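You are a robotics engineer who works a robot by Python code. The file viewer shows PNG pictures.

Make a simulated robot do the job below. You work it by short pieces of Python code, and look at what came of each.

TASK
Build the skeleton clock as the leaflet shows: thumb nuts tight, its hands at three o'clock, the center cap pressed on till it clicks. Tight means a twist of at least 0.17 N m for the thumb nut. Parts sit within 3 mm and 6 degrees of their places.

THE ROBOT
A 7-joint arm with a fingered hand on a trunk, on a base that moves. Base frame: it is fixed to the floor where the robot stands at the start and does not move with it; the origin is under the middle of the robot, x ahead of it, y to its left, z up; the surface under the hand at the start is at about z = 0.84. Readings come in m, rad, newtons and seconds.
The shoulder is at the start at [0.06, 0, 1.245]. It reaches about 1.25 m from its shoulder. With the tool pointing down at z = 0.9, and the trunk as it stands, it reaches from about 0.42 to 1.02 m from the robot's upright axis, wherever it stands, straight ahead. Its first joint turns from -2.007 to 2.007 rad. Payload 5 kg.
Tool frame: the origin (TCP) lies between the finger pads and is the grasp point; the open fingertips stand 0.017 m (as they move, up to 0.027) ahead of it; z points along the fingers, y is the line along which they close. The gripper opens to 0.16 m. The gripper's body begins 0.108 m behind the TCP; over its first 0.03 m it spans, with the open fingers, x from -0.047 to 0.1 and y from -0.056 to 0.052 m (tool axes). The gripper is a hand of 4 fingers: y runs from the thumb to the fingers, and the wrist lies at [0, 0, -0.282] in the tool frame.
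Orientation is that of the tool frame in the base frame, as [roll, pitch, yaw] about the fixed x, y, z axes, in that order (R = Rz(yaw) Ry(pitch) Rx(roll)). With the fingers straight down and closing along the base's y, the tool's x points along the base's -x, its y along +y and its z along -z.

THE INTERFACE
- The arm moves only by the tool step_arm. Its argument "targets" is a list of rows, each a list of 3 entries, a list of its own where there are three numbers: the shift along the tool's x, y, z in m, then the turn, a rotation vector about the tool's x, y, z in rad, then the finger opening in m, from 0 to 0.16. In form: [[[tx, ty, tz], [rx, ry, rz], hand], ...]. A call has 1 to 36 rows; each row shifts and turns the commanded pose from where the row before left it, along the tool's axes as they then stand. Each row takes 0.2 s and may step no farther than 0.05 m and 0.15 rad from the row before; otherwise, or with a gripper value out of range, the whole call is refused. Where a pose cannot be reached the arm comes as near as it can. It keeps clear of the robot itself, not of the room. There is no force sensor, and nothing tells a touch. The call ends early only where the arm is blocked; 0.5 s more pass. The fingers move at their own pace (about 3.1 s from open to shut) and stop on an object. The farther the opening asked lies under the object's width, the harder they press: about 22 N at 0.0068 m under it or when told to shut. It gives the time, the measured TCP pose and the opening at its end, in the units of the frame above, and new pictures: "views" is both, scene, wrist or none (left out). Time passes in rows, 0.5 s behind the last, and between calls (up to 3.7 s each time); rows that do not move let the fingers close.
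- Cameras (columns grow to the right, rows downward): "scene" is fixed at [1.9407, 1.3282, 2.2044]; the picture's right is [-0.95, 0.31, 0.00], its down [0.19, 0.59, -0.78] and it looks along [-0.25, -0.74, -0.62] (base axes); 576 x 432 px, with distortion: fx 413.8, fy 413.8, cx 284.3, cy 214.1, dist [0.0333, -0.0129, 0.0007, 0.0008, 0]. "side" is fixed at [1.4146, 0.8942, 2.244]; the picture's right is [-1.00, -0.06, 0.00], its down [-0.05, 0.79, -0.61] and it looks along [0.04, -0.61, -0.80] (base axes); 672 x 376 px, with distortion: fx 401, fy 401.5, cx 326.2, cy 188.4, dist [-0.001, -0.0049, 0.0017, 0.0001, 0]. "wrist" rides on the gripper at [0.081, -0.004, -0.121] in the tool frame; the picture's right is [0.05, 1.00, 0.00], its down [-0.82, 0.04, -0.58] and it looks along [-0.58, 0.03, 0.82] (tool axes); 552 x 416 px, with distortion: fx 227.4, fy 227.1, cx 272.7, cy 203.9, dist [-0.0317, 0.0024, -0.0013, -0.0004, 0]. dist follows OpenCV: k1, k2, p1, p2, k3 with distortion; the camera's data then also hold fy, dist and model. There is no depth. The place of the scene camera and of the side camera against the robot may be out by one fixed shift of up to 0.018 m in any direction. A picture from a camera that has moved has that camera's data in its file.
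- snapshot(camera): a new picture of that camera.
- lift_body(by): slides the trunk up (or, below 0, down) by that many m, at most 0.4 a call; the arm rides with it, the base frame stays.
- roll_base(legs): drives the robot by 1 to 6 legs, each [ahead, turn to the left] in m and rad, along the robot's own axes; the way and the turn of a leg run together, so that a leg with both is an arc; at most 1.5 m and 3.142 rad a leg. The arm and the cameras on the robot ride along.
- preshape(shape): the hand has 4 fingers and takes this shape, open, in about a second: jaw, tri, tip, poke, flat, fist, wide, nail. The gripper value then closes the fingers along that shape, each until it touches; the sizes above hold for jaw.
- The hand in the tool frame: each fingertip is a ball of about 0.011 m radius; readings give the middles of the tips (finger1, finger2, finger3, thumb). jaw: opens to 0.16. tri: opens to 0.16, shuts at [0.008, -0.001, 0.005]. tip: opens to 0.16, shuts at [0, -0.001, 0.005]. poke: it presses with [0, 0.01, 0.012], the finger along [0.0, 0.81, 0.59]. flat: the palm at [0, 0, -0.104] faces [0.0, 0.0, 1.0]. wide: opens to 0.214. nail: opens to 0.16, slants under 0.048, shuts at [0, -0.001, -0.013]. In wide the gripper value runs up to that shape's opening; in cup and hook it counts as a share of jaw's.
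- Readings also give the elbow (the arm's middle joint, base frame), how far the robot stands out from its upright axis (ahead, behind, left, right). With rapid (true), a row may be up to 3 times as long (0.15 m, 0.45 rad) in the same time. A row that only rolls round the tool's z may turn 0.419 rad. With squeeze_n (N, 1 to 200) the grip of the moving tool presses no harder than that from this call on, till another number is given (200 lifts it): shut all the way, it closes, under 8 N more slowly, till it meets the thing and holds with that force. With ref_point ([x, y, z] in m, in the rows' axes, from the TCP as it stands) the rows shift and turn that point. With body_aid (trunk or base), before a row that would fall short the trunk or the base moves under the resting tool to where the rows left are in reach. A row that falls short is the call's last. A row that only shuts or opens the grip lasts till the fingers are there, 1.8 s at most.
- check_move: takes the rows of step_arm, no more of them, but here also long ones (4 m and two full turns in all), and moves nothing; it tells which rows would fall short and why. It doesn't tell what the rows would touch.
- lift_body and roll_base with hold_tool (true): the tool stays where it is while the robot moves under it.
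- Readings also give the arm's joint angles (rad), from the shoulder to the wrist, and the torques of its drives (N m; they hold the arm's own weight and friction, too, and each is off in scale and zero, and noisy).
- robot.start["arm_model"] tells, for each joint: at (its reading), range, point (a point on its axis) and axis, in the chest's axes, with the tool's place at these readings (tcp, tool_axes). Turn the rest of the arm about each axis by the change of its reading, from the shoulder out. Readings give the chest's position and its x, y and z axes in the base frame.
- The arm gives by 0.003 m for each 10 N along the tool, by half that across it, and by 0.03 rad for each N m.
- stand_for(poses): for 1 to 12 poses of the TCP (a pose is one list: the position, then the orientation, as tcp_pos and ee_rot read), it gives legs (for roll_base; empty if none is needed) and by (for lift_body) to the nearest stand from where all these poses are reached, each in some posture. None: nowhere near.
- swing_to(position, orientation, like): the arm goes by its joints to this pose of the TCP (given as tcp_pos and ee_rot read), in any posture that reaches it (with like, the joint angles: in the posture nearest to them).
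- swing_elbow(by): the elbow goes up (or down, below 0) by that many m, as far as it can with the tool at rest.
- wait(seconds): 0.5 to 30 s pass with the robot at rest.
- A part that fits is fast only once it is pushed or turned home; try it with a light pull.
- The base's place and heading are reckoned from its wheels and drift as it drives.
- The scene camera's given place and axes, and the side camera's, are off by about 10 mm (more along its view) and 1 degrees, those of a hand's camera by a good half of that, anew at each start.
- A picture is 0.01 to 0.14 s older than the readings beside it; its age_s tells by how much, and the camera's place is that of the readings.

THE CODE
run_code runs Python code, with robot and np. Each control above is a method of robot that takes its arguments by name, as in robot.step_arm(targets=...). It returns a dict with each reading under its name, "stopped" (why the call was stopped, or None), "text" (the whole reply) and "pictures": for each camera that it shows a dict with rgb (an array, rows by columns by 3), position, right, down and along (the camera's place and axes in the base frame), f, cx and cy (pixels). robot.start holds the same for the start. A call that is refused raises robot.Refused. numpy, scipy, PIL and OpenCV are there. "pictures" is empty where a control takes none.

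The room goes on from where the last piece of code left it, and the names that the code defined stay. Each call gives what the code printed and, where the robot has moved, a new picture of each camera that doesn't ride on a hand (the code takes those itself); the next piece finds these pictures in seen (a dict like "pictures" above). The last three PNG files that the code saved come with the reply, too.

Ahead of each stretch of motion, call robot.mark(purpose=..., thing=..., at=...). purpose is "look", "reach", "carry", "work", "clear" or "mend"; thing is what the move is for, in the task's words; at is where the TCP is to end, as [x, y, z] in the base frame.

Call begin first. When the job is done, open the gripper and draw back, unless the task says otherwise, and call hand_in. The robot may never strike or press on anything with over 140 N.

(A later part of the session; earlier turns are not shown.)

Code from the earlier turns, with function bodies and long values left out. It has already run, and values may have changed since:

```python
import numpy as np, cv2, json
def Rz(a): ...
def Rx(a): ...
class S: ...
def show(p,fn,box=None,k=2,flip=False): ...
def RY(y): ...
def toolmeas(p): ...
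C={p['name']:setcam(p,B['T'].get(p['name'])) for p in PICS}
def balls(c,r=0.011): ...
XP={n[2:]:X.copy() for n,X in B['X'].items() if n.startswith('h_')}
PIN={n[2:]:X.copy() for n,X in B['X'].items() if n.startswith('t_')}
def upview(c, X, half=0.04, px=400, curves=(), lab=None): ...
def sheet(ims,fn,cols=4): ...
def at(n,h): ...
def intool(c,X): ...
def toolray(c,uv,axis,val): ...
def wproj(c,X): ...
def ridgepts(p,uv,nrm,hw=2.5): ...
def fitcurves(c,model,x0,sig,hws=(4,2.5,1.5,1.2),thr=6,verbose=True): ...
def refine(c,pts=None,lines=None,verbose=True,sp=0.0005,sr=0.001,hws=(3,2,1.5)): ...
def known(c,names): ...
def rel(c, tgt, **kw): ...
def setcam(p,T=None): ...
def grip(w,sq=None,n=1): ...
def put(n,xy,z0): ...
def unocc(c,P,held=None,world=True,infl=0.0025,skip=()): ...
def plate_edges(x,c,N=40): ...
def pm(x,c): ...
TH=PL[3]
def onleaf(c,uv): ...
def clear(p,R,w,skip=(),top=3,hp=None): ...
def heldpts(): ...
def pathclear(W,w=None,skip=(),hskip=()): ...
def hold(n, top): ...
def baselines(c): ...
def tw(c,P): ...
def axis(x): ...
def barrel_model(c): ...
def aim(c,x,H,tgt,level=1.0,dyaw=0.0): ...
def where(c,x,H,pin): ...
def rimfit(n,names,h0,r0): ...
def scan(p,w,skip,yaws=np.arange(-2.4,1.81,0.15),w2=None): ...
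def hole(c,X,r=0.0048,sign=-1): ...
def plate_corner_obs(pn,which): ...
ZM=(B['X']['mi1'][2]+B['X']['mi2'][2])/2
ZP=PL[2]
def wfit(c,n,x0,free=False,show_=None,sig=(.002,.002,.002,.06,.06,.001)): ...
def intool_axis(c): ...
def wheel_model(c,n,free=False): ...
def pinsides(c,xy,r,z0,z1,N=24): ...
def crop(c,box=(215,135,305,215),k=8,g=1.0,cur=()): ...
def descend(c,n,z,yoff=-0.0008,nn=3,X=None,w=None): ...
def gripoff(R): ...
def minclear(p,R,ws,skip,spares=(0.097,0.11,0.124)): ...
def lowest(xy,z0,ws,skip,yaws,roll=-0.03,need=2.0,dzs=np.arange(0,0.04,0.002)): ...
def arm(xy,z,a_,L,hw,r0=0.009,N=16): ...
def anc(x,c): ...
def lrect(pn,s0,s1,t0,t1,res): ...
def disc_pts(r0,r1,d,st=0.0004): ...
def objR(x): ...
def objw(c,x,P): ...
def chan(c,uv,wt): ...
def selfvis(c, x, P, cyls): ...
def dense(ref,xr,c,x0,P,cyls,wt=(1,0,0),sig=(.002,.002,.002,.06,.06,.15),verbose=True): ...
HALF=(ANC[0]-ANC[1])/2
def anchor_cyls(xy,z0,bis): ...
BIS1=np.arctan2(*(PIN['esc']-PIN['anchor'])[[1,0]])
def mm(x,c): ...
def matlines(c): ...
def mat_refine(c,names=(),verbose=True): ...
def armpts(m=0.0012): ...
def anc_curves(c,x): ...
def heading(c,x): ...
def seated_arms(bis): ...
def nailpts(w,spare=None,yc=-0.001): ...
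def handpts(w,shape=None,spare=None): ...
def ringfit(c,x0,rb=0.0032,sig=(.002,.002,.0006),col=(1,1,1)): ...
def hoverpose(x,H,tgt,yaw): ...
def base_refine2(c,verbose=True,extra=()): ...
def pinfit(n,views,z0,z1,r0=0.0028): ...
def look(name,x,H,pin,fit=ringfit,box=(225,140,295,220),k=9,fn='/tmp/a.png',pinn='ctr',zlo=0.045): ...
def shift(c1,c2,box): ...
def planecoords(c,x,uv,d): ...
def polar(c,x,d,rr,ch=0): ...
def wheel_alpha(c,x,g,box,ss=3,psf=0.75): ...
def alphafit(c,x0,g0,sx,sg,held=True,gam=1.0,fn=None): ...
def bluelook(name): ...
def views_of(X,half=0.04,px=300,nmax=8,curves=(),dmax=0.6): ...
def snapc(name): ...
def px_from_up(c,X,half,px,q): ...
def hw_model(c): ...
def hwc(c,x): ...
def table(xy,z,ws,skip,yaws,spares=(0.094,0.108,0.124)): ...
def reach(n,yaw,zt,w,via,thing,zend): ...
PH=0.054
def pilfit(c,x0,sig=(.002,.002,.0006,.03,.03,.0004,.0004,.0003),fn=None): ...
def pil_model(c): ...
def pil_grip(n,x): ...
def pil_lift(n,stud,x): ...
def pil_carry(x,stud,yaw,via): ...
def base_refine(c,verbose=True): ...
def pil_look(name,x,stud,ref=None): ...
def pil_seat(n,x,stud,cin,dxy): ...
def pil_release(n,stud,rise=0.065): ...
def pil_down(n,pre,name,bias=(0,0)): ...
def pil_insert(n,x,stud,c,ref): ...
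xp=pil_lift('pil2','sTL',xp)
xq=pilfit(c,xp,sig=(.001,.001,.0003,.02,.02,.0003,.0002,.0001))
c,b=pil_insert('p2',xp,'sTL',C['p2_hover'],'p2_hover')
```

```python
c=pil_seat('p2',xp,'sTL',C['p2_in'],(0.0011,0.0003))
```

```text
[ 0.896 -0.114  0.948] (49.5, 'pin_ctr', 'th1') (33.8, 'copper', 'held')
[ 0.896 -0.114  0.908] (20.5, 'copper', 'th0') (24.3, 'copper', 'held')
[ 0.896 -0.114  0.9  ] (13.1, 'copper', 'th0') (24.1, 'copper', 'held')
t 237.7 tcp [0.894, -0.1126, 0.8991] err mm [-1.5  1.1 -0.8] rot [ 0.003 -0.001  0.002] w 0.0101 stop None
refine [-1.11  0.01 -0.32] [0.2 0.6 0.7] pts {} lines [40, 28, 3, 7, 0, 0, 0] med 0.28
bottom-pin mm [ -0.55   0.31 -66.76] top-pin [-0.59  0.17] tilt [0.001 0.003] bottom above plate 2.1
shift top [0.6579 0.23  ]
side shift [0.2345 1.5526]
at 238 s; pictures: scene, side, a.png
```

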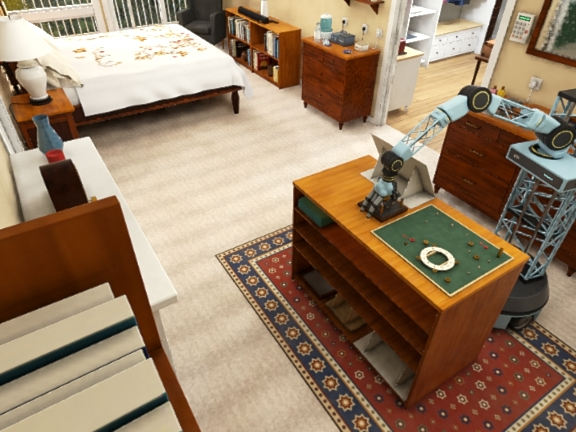

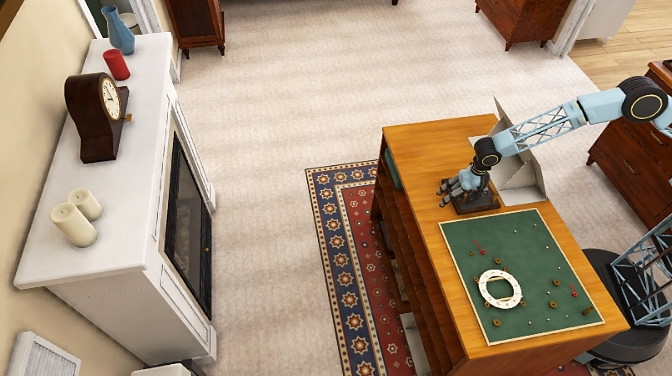

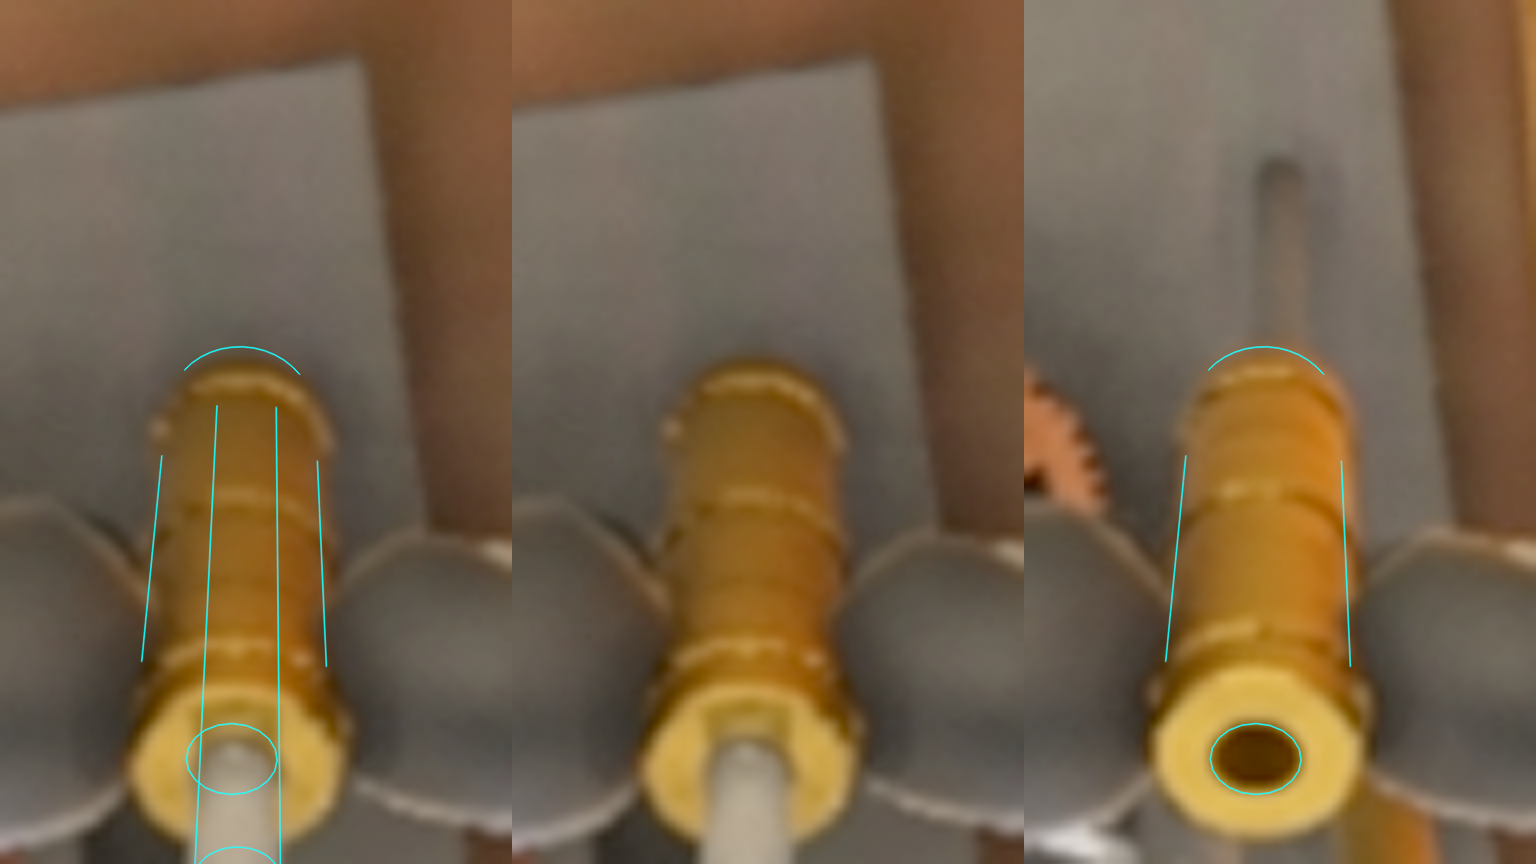

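```python
c=pil_release('p2','sTL',rise=0.06)
r=reach('pil1',-1.5,ZM+0.054+0.016,0.029,[dict(p=S.p+[-0.02,0.03,0.01],w=0.029),dict(p=[0.76,0.055,0.968],R=RY(-1.5)@Rx(-0.025))],'pillar',ZM+0.033)
```

```text
t 239.4 tcp [0.8942, -0.1128, 0.8989] err mm [-1.3  0.9 -1. ] rot [ 0.003 -0.001  0.004] w 0.0277 stop None
tips [-0.0004, 0.0235, -0.0121] [0.0, -0.0271, -0.0141]
t 240.4 tcp [0.8955, -0.1115, 0.9579] err mm [-0.   2.2 -2. ] rot [ 0.002 -0.004  0.006] w 0.0277 stop None
refine [-1.28  0.15 -0.54] [0.3 0.5 0.1] pts {} lines [40, 31, 11, 10, 0, 10, 7] med 0.31
[ 0.876 -0.084  0.97 ] (34.2, 'pin_sTL', 'fnail') 
[0.76  0.055 0.968] (49.0, 'pin_sTL', 'f20') 
[0.535 0.324 0.939] (36.5, 'pil1', 'tnail') 
[0.527 0.334 0.93 ] (29.2, 'pil1', 'tnail') 
[0.527 0.334 0.923] (22.9, 'pil1', 'tnail') 
every row is in reach
fingertips at the last pose, as now bent (base frame): [[0.649, 0.375, 0.939], [0.55, 0.338, 0.934], [0.651, 0.315, 0.937], [0.499, 0.334, 0.935]]
t 244.0 tcp [0.5273, 0.3354, 0.9216] err mm [ 0.4  1.9 -1.1] rot [ 0.002 -0.003 -0.005] w 0.0289 stop None
at 244 s; pictures: scene, side, b.png
```

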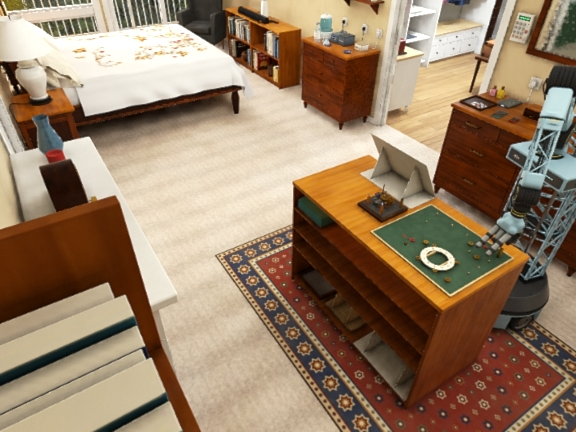

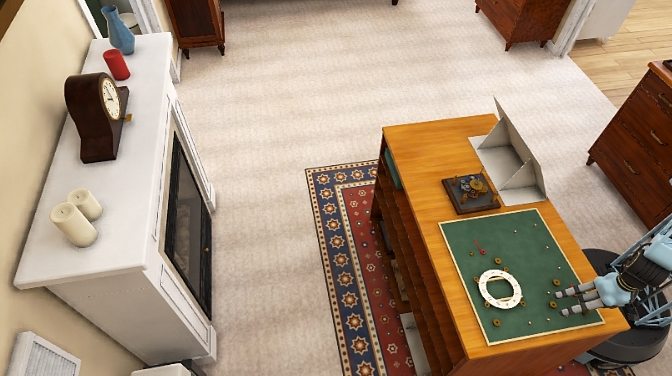

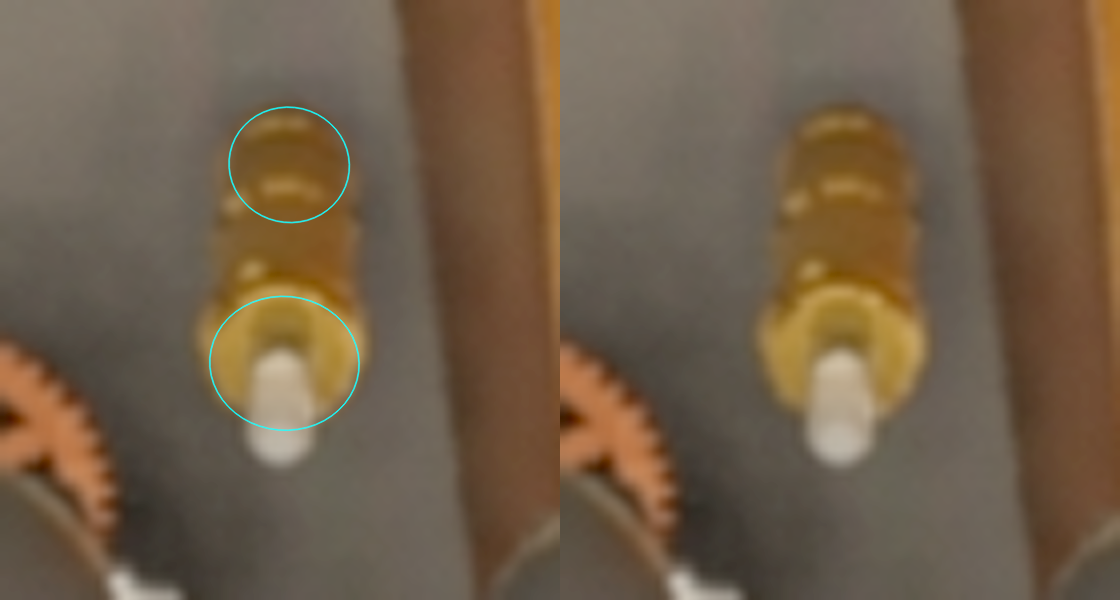

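```python
c=mat_refine(snapc('p1_pre')); show(c,'/tmp/c.png',k=2)
m=minclear(np.r_[XP['pil1'][:2],ZM+0.032],S.R,(0.01,0.029),['pil1']); print(m); assert m[0]>3
xp=pil_down('pil1','p1_pre','p1_down')
```

```text
refine [ 0.31  0.   -0.39] [ 0.   0.3 -0.3] pts {} lines [28, 1, 0, 23] med 0.17
(7.4, 'nut2', 'f30')
fit [-0.0005 -0.0013  0.0174 -0.0016 -0.0228  0.0032  0.0074  0.0071] sd [0.0002 0.0001 0.0003 0.0026 0.002  0.0001 0.0001 0.0001] n [21, 20, 20, 13] med px 0.12
moved [-0.0242  0.7193 -0.0106]
t 245.1 tcp [0.5274, 0.3356, 0.8805] err mm [-0.4  2.5 -2.5] rot [ 0.002 -0.003 -0.005] w 0.0289 stop None
refine [ 0.57 -0.93  0.13] [-0.  -0.1 -0.2] pts {} lines [24, 0, 0, 16] med 0.15
pred [-0.0004 -0.0012 -0.0222]
fit [-0.0006 -0.001  -0.0222 -0.0028 -0.0248  0.0033  0.0071  0.007 ] sd [0.0002 0.0001 0.0003 0.0026 0.0024 0.     0.0001 0.0001] n [21, 18, 18, 13] med px 0.12
at 245 s; pictures: scene, side, c.png, a.png
```

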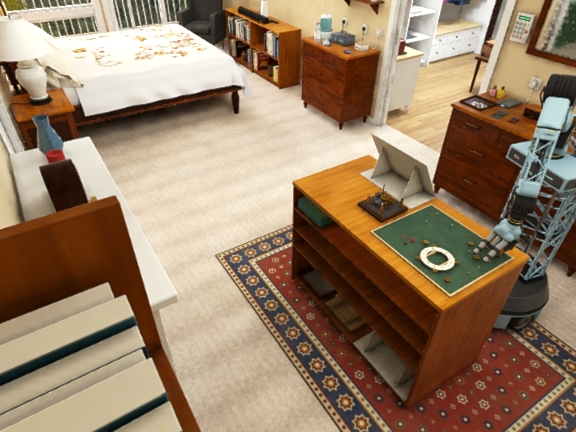

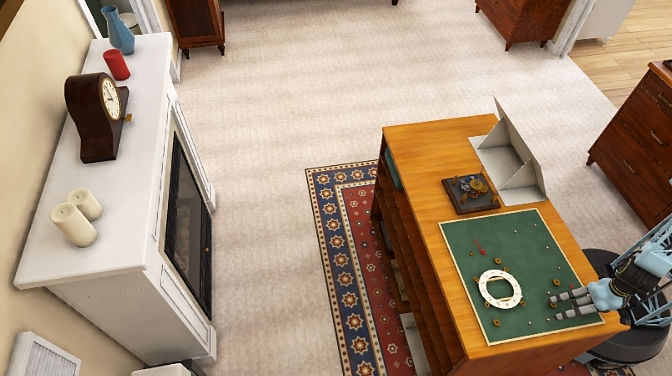

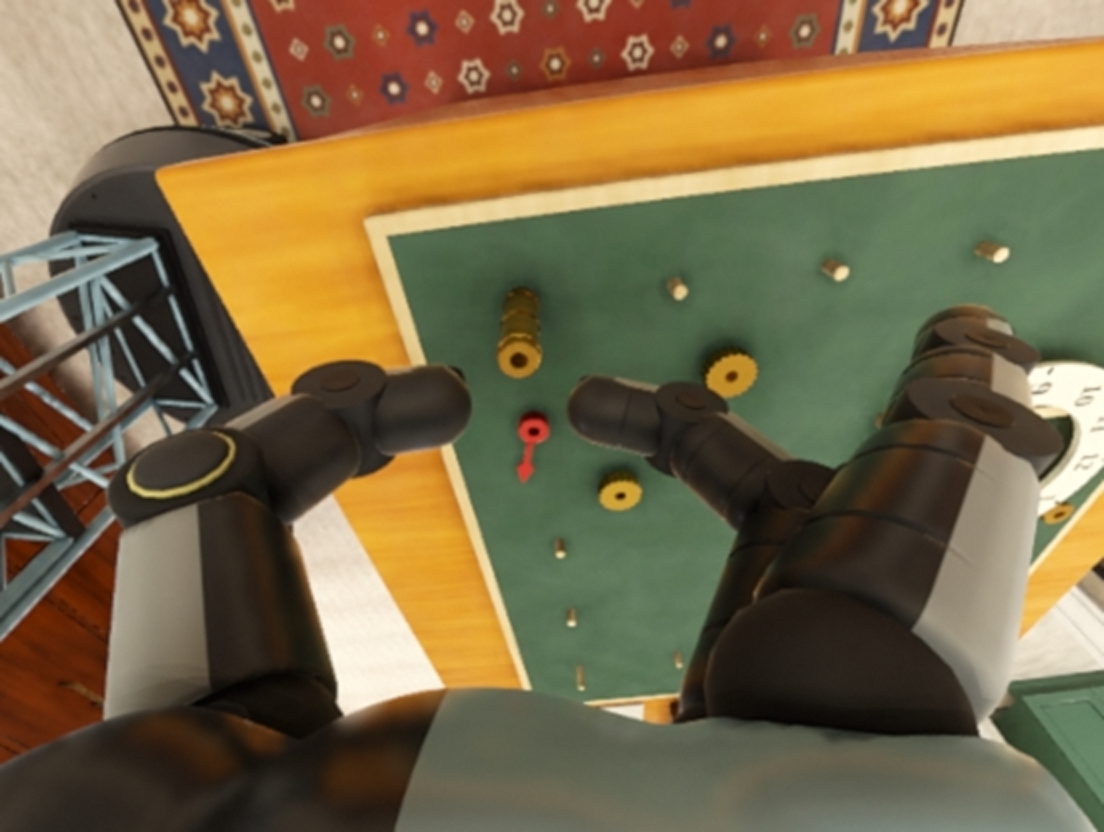

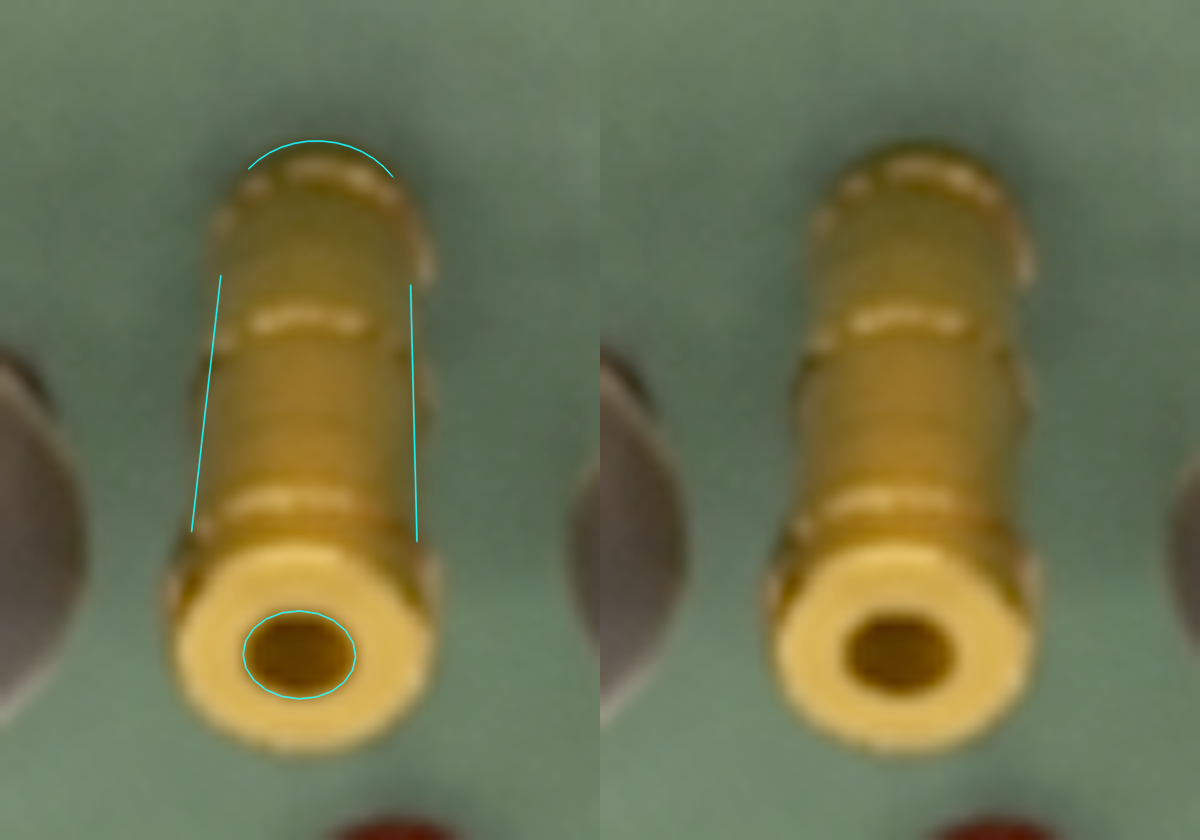

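```python
r=grip(0.0,5,n=2); print(r['fingertips']); assert 0.008<r['width']<0.016
xp=pil_lift('pil1','sBR',xp)
```

```text
t 247.1 tcp [0.5275, 0.3357, 0.8803] err mm [-0.3  2.6 -2.7] rot [ 0.002 -0.003 -0.005] w 0.01 stop None
tips [0.0003, 0.0142, -0.0119] [-0.0004, -0.0184, -0.0145]
[[0.0302, 0.1052, -0.0022], [0.0003, 0.0142, -0.0119], [-0.0305, 0.1081, -0.0011], [-0.0004, -0.0184, -0.0145]]
t 248.4 tcp [0.5287, 0.3359, 0.9267] err mm [ 0.9  2.8 -1.3] rot [-0.001  0.004  0.001] w 0.0098 stop None
fit [-0.0008 -0.0006 -0.0222 -0.0051 -0.0501  0.0032  0.0072  0.007 ] sd [0.0004 0.0001 0.0005 0.0045 0.0024 0.0001 0.0001 0.0001] n [21, 12, 12, 13] med px 0.1
at 248 s; pictures: scene, side, a.png
```

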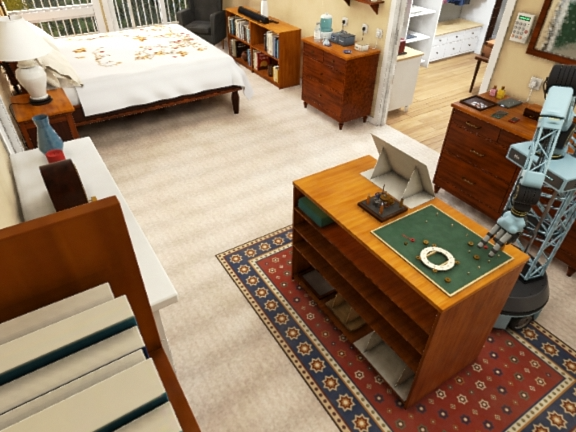

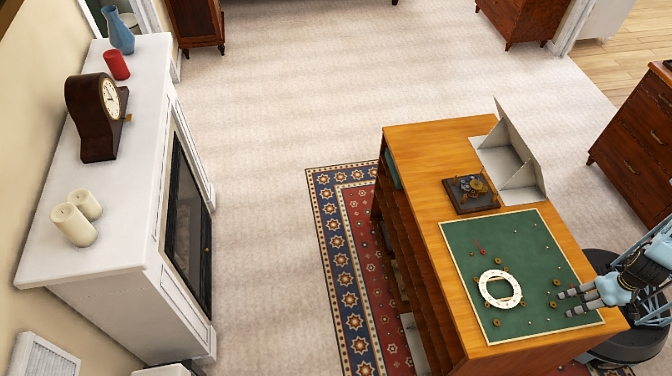

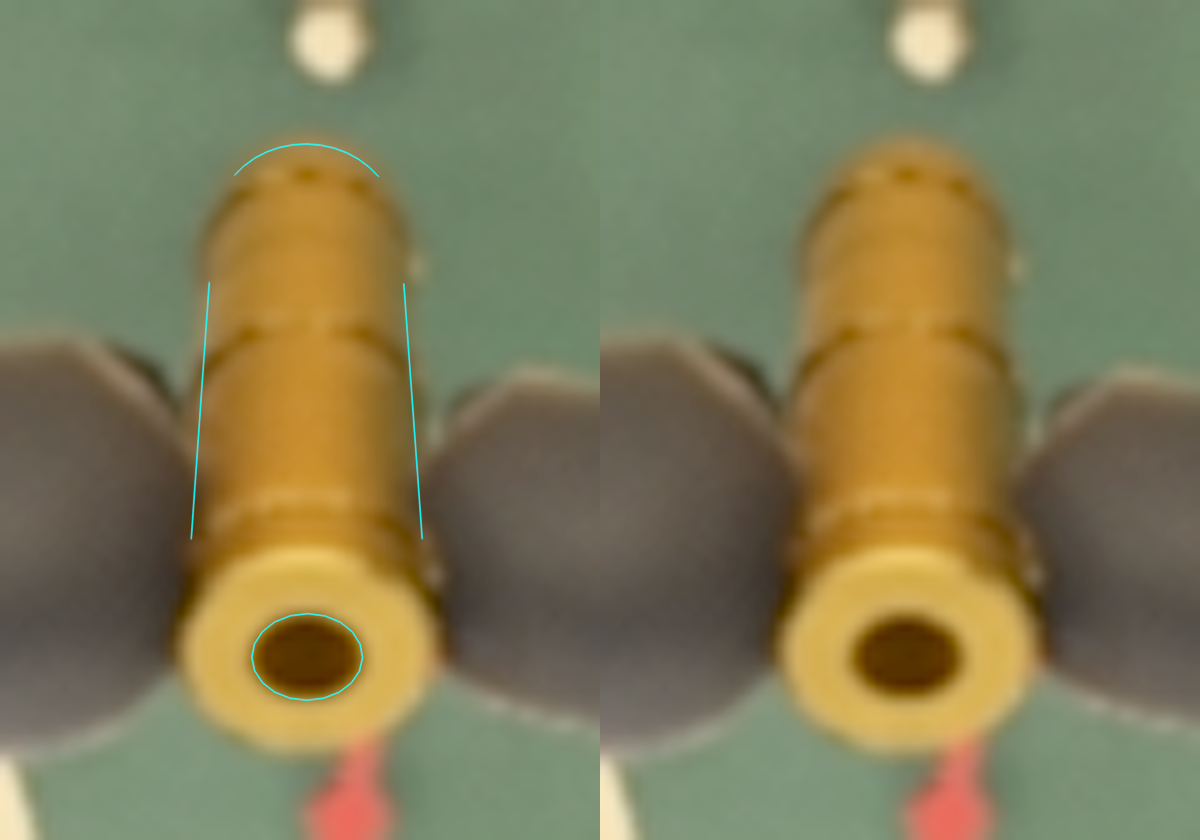

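```python
r=pil_carry(xp,'sBR',-1.9,[dict(p=S.p+[0.02,-0.028,0.02],R=S.R@Rz(0.03)),dict(p=[0.785,-0.06,1.005],R=RY(-1.8)@Rx(-0.045),step=0.04)])
```

```text
[0.548 0.305 0.948] (63.5, 'nut2', 'f30') (41.7, 'peg_pil1', 'held')
[ 0.785 -0.06   1.005] (65.8, 'pin_sTL', 'f30') (61.7, 'hhand', 'held')
[ 0.799 -0.251  0.998] (34.4, 'leaflet', 'body') (31.2, 'pin_sBR', 'held')
[ 0.8   -0.259  0.989] (30.9, 'leaflet', 'body') (22.1, 'pin_sBR', 'held')
[ 0.8   -0.259  0.98 ] (30.3, 'leaflet', 'body') (13.1, 'pin_sBR', 'held')
every row is in reach
fingertips at the last pose, as now bent (base frame): [[0.904, -0.262, 0.982], [0.811, -0.262, 0.991], [0.893, -0.321, 0.986], [0.78, -0.251, 0.992]]
t 252.7 tcp [0.7997, -0.2564, 0.9769] err mm [-0.3  3.  -3.5] rot [ 0.001  0.002 -0.003] w 0.0097 stop None
at 253 s; pictures: scene, side
```

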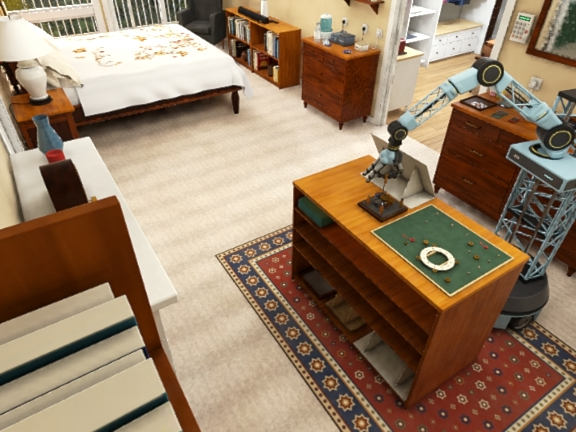

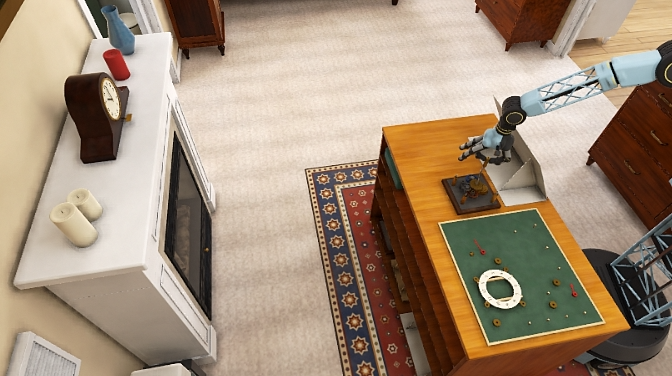

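```python
c=pil_look('p1_hover',xp,'sBR','pil1_lift'); show(c,'/tmp/b.png',k=2)
xq=pilfit(c,xp,sig=(.001,.001,.0003,.02,.02,.0003,.0002,.0001)); where(c,xq,PH,PIN['sBR'])
```

```text
refine [-0.5   0.6   0.63] [-0.4 -0.2 -0.8] pts {} lines [0, 7, 36, 38, 39, 4, 9] med 0.24
bottom-pin mm [-0.55  3.63 12.  ] top-pin [-0.44  3.64] tilt [-0.002 -0.   ] bottom above plate 80.8
shift top [ 0.3251 -0.565 ]
fit [-0.0006 -0.0005 -0.0221 -0.006  -0.0531  0.0032  0.0072  0.007 ] sd [0.0002 0.0001 0.0003 0.0036 0.0042 0.     0.0002 0.0001] n [21, 0, 0, 11] med px 0.06
bottom-pin mm [-0.59  3.82 11.98] top-pin [-0.3   3.82] tilt [-0.005 -0.   ] bottom above plate 80.8
at 253 s; pictures: a.png, b.png
```

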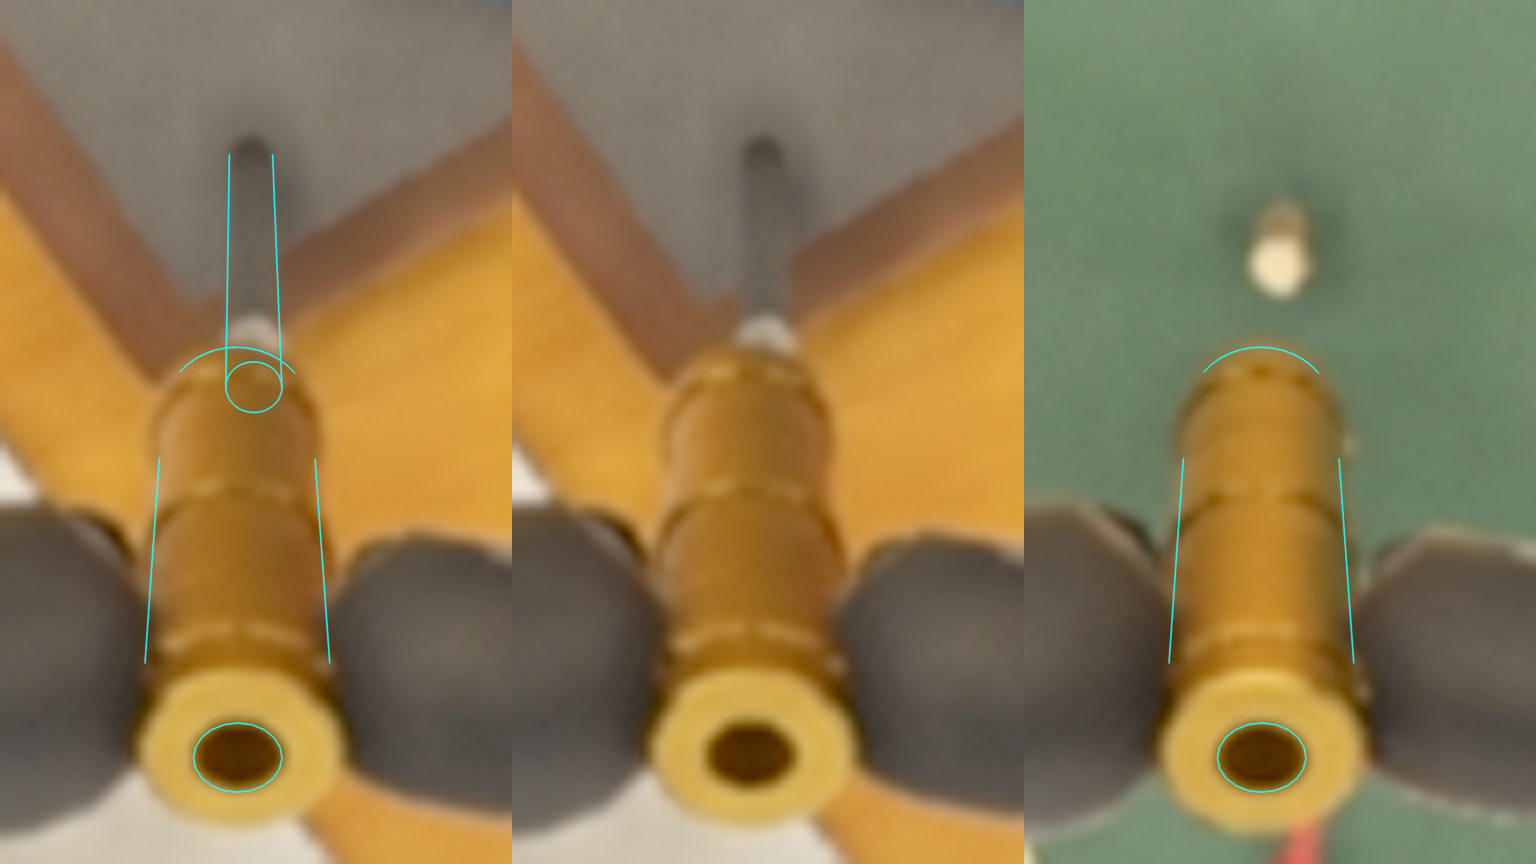

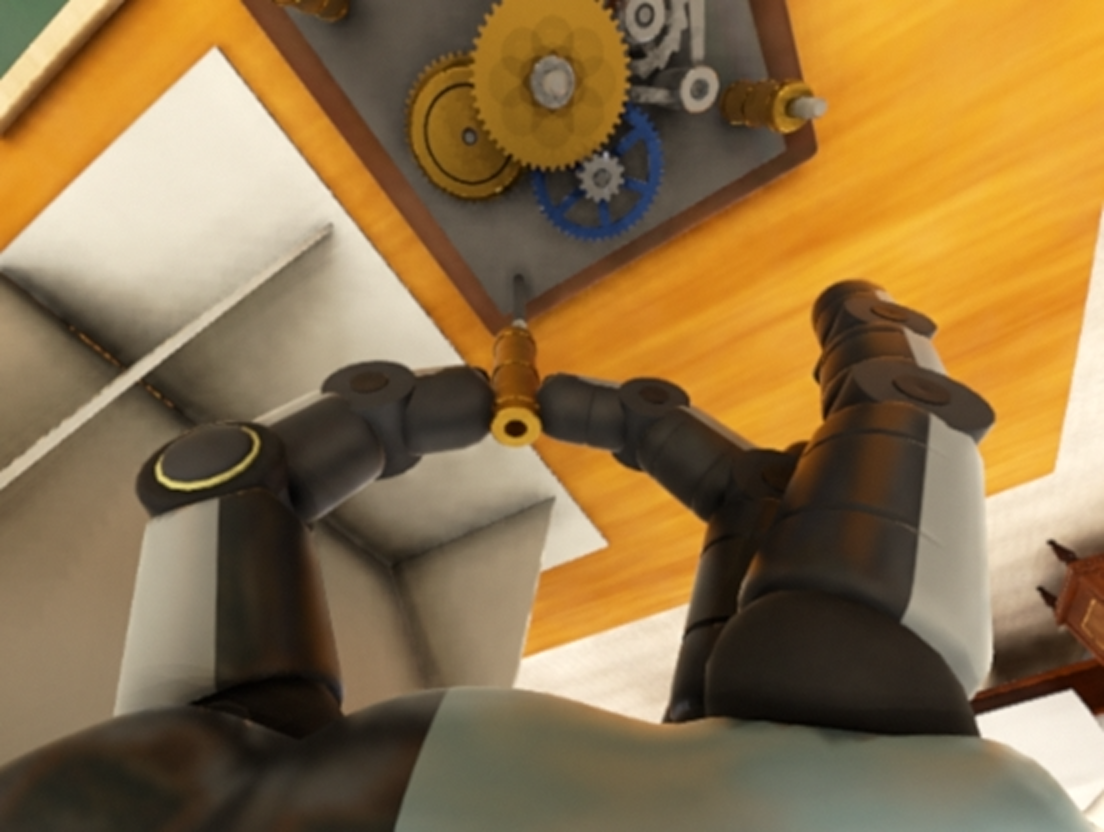

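```python
xp[0]+=0.0002
c,b=pil_insert('p1',xp,'sBR',C['p1_hover'],'p1_hover')
```

```text
t 253.7 tcp [0.7984, -0.2609, 0.9705] err mm [-1.9  1.4 -0.9] rot [ 0.001  0.002 -0.003] w 0.0097 stop None
refine [ 0.18  1.18 -0.51] [-0.1  0.1 -0.3] pts {} lines [0, 5, 36, 38, 39, 5, 10] med 0.22
bottom-pin mm [-0.6  -0.22  4.25] top-pin [-0.55 -0.19] tilt [-0.001 -0.001] bottom above plate 73.1
shift top [-0.2073  0.074 ]
t 255.2 tcp [0.8004, -0.2599, 0.9581] err mm [-0.4  2.3 -2.5] rot [ 0.001  0.002 -0.003] w 0.0093 stop None
refine [-1.11  0.04  0.5 ] [-0.5 -0.1 -0.8] pts {} lines [0, 6, 33, 37, 39, 2, 7] med 0.24
bottom-pin mm [-0.48 -0.41 -6.62] top-pin [-0.43 -0.43] tilt [-0.001  0.   ] bottom above plate 62.2
shift top [-0.2596 -0.01  ]
at 255 s; pictures: scene, side, a.png
```

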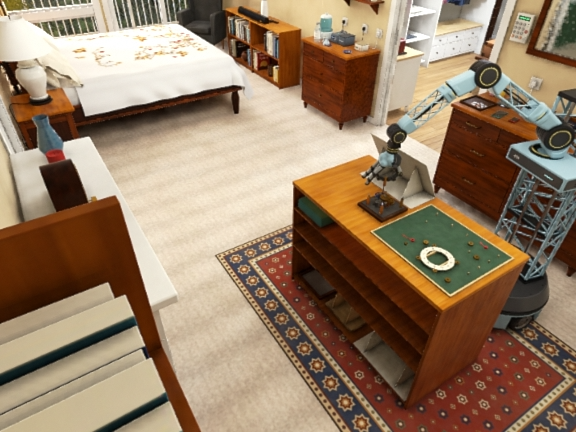

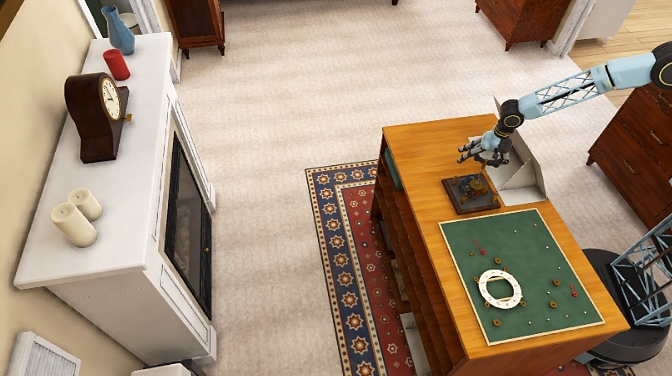

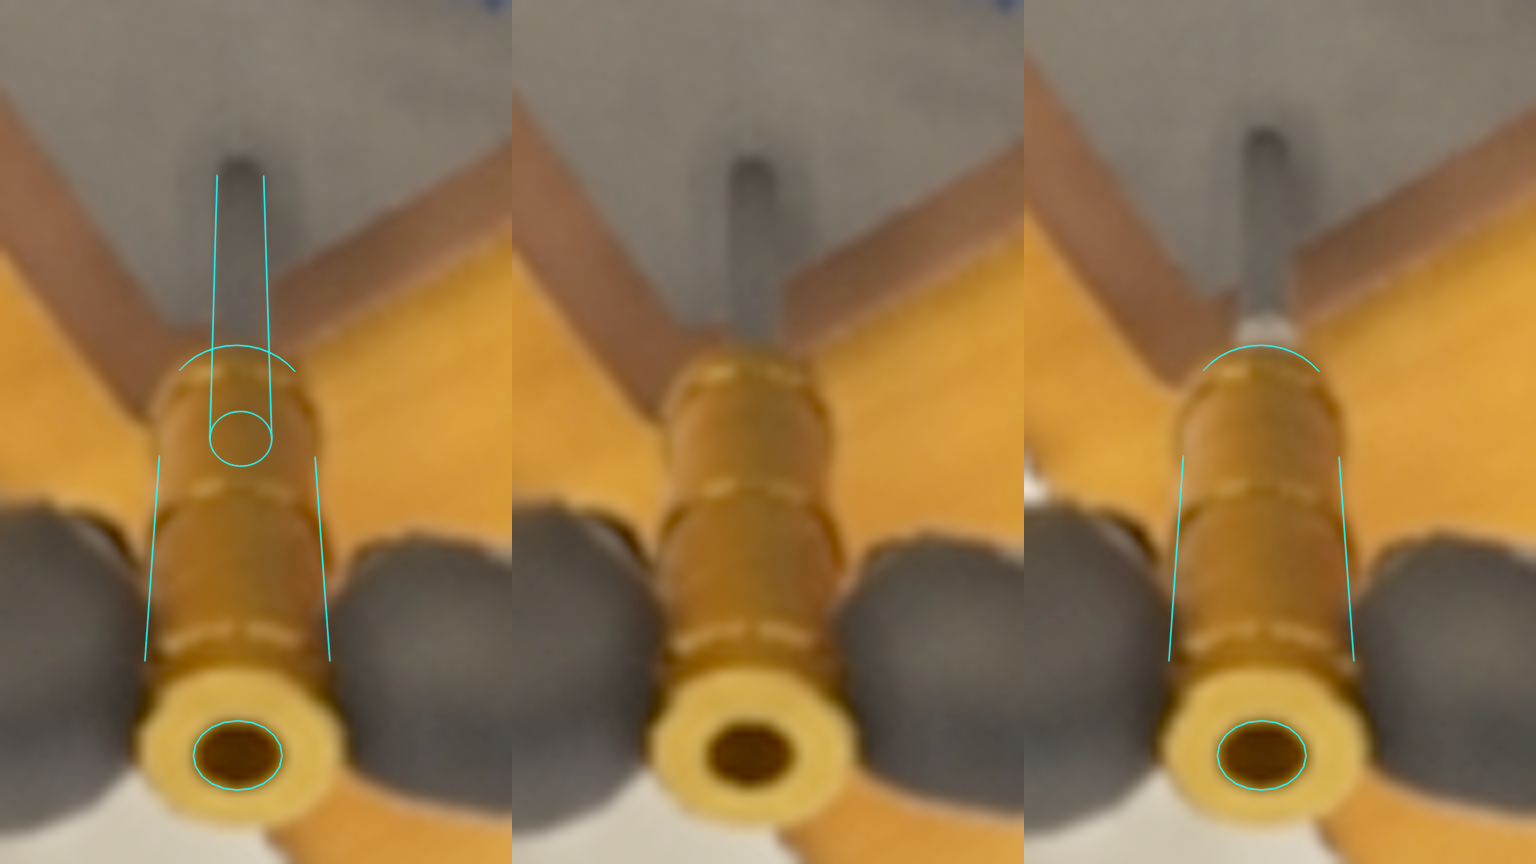

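```python
c=pil_seat('p1',xp,'sBR',C['p1_in'],(0.0004,0.0003))
```

```text
[ 0.801 -0.262  0.949] (37.8, 'leaflet', 'body') (31.6, 'blue', 'held')
[ 0.801 -0.262  0.908] (24.7, 'blue', 'f20') (30.0, 'blue', 'held')
[ 0.801 -0.262  0.9  ] (21.9, 'blue', 'f20') (30.8, 'blue', 'held')
t 256.8 tcp [0.799, -0.2604, 0.8989] err mm [-2.2  1.5 -1. ] rot [ 0.001  0.002 -0.003] w 0.0093 stop None
refine [ 0.02  1.21 -0.44] [-0.4  0.3 -0.6] pts {} lines [0, 4, 22, 33, 37] med 0.26
bottom-pin mm [  0.29   0.29 -67.67] top-pin [0.41 0.31] tilt [-0.002 -0.   ] bottom above plate 1.2
shift top [-0.4453 -1.9464]
side shift [-1.5056  0.8115]
at 257 s; pictures: scene, side, a.png
```

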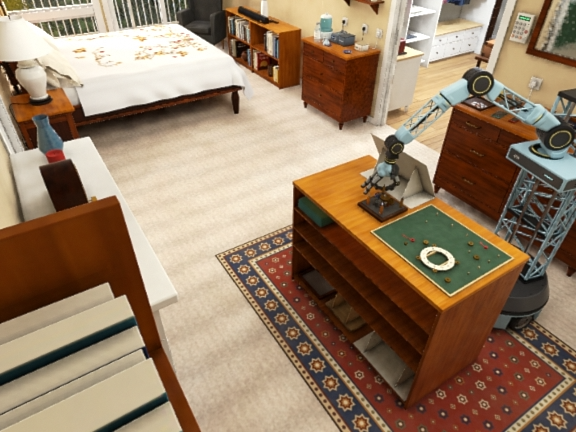

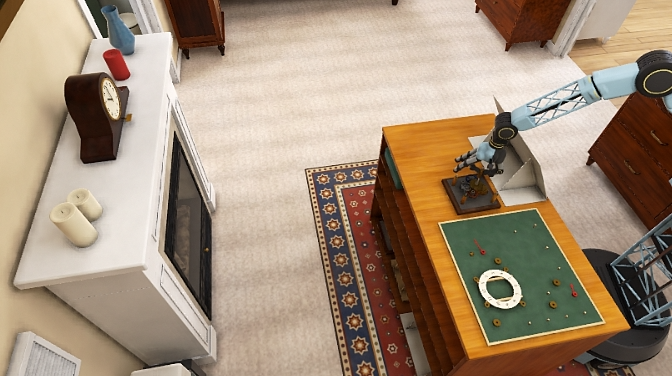

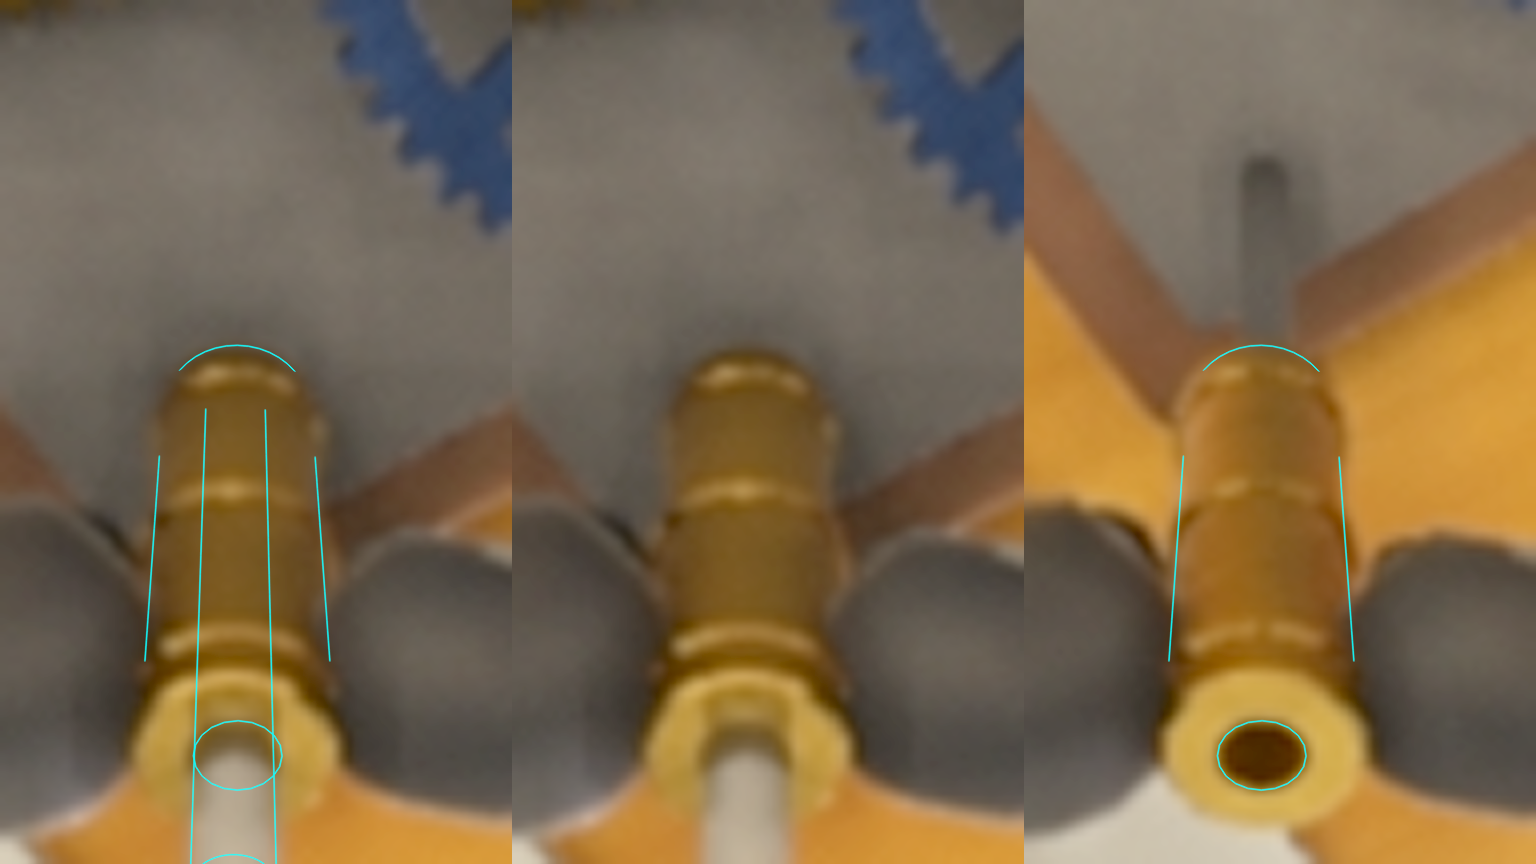

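```python
c=pil_release('p1','sBR',rise=0.075)
def ortho(c,cen,z,half,res=0.0002,ang=TH,curves=()):
    n=int(2*half/res); g=(np.arange(n)+.5)*res-half; gx,gy=np.meshgrid(g,g); U=np.array([np.cos(ang),np.sin(ang)]); V=np.array([-np.sin(ang),np.cos(ang)])
    XY=np.array(cen[:2])-gy[...,None]*U-gx[...,None]*V; X=np.dstack([XY,np.full((n,n),z)])
    uv=wproj(c,X.reshape(-1,3)).reshape(n,n,2).astype(np.float32); im=cv2.remap(c['rgb'],uv[...,0].copy(),uv[...,1].copy(),cv2.INTER_CUBIC)
    for cu in curves:
        d=np.array(cu).reshape(-1,3)[:,:2]-cen[:2]; q=np.c_[(-d@V+half)/res-.5,(-d@U+half)/res-.5]
        cv2.polylines(im,[np.round(q*16).astype(np.int32)],False,(0,255,255),1,cv2.LINE_AA,4)
    cv2.putText(im,c['name'],(3,13),cv2.FONT_HERSHEY_SIMPLEX,0.45,(255,255,0),1); return im
cen=(PIN['anchor']+PIN['esc'])/2
ln=lambda a:np.array([PIN['anchor'],PIN['anchor']+0.035*np.array([np.cos(a),np.sin(a),0])])
print(BIS1,HALF)
sheet([ortho(C[n],cen,ZP+0.034,0.04,0.00016,curves=[ln(BIS1+HALF),ln(BIS1-HALF)]) for n in ('now0','p4_hover','p4_up','blu_up','p1_up','p1_hover')],'/tmp/a.png',3)
Xd=np.array([0.815,0.276,0.868]); ns,_=views_of(Xd,dmax=0.45,nmax=30); print(ns)
```

```text
t 258.6 tcp [0.7991, -0.26, 0.8992] err mm [-2.1  1.9 -0.7] rot [ 0.001  0.002 -0.003] w 0.027 stop None
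tips [0.0003, 0.0242, -0.0124] [0.0006, -0.0272, -0.0144]
t 259.7 tcp [0.8001, -0.2592, 0.973] err mm [-1.1  2.7 -1.9] rot [ 0.    -0.002 -0.004] w 0.027 stop None
refine [-0.2   0.61 -0.11] [0.  0.3 0.2] pts {} lines [0, 7, 35, 36, 39] med 0.25
2.0859318651677445 0.7594507380703845
['esc_grip', 'esc_lift', 'bar_pre2', 'pil4_grip', 'p4_pre', 'p3_down', 'mat1', 'p3_pre', 'p1_down', 'p2_pre']
at 260 s; pictures: scene, side, b.png, a.png
```

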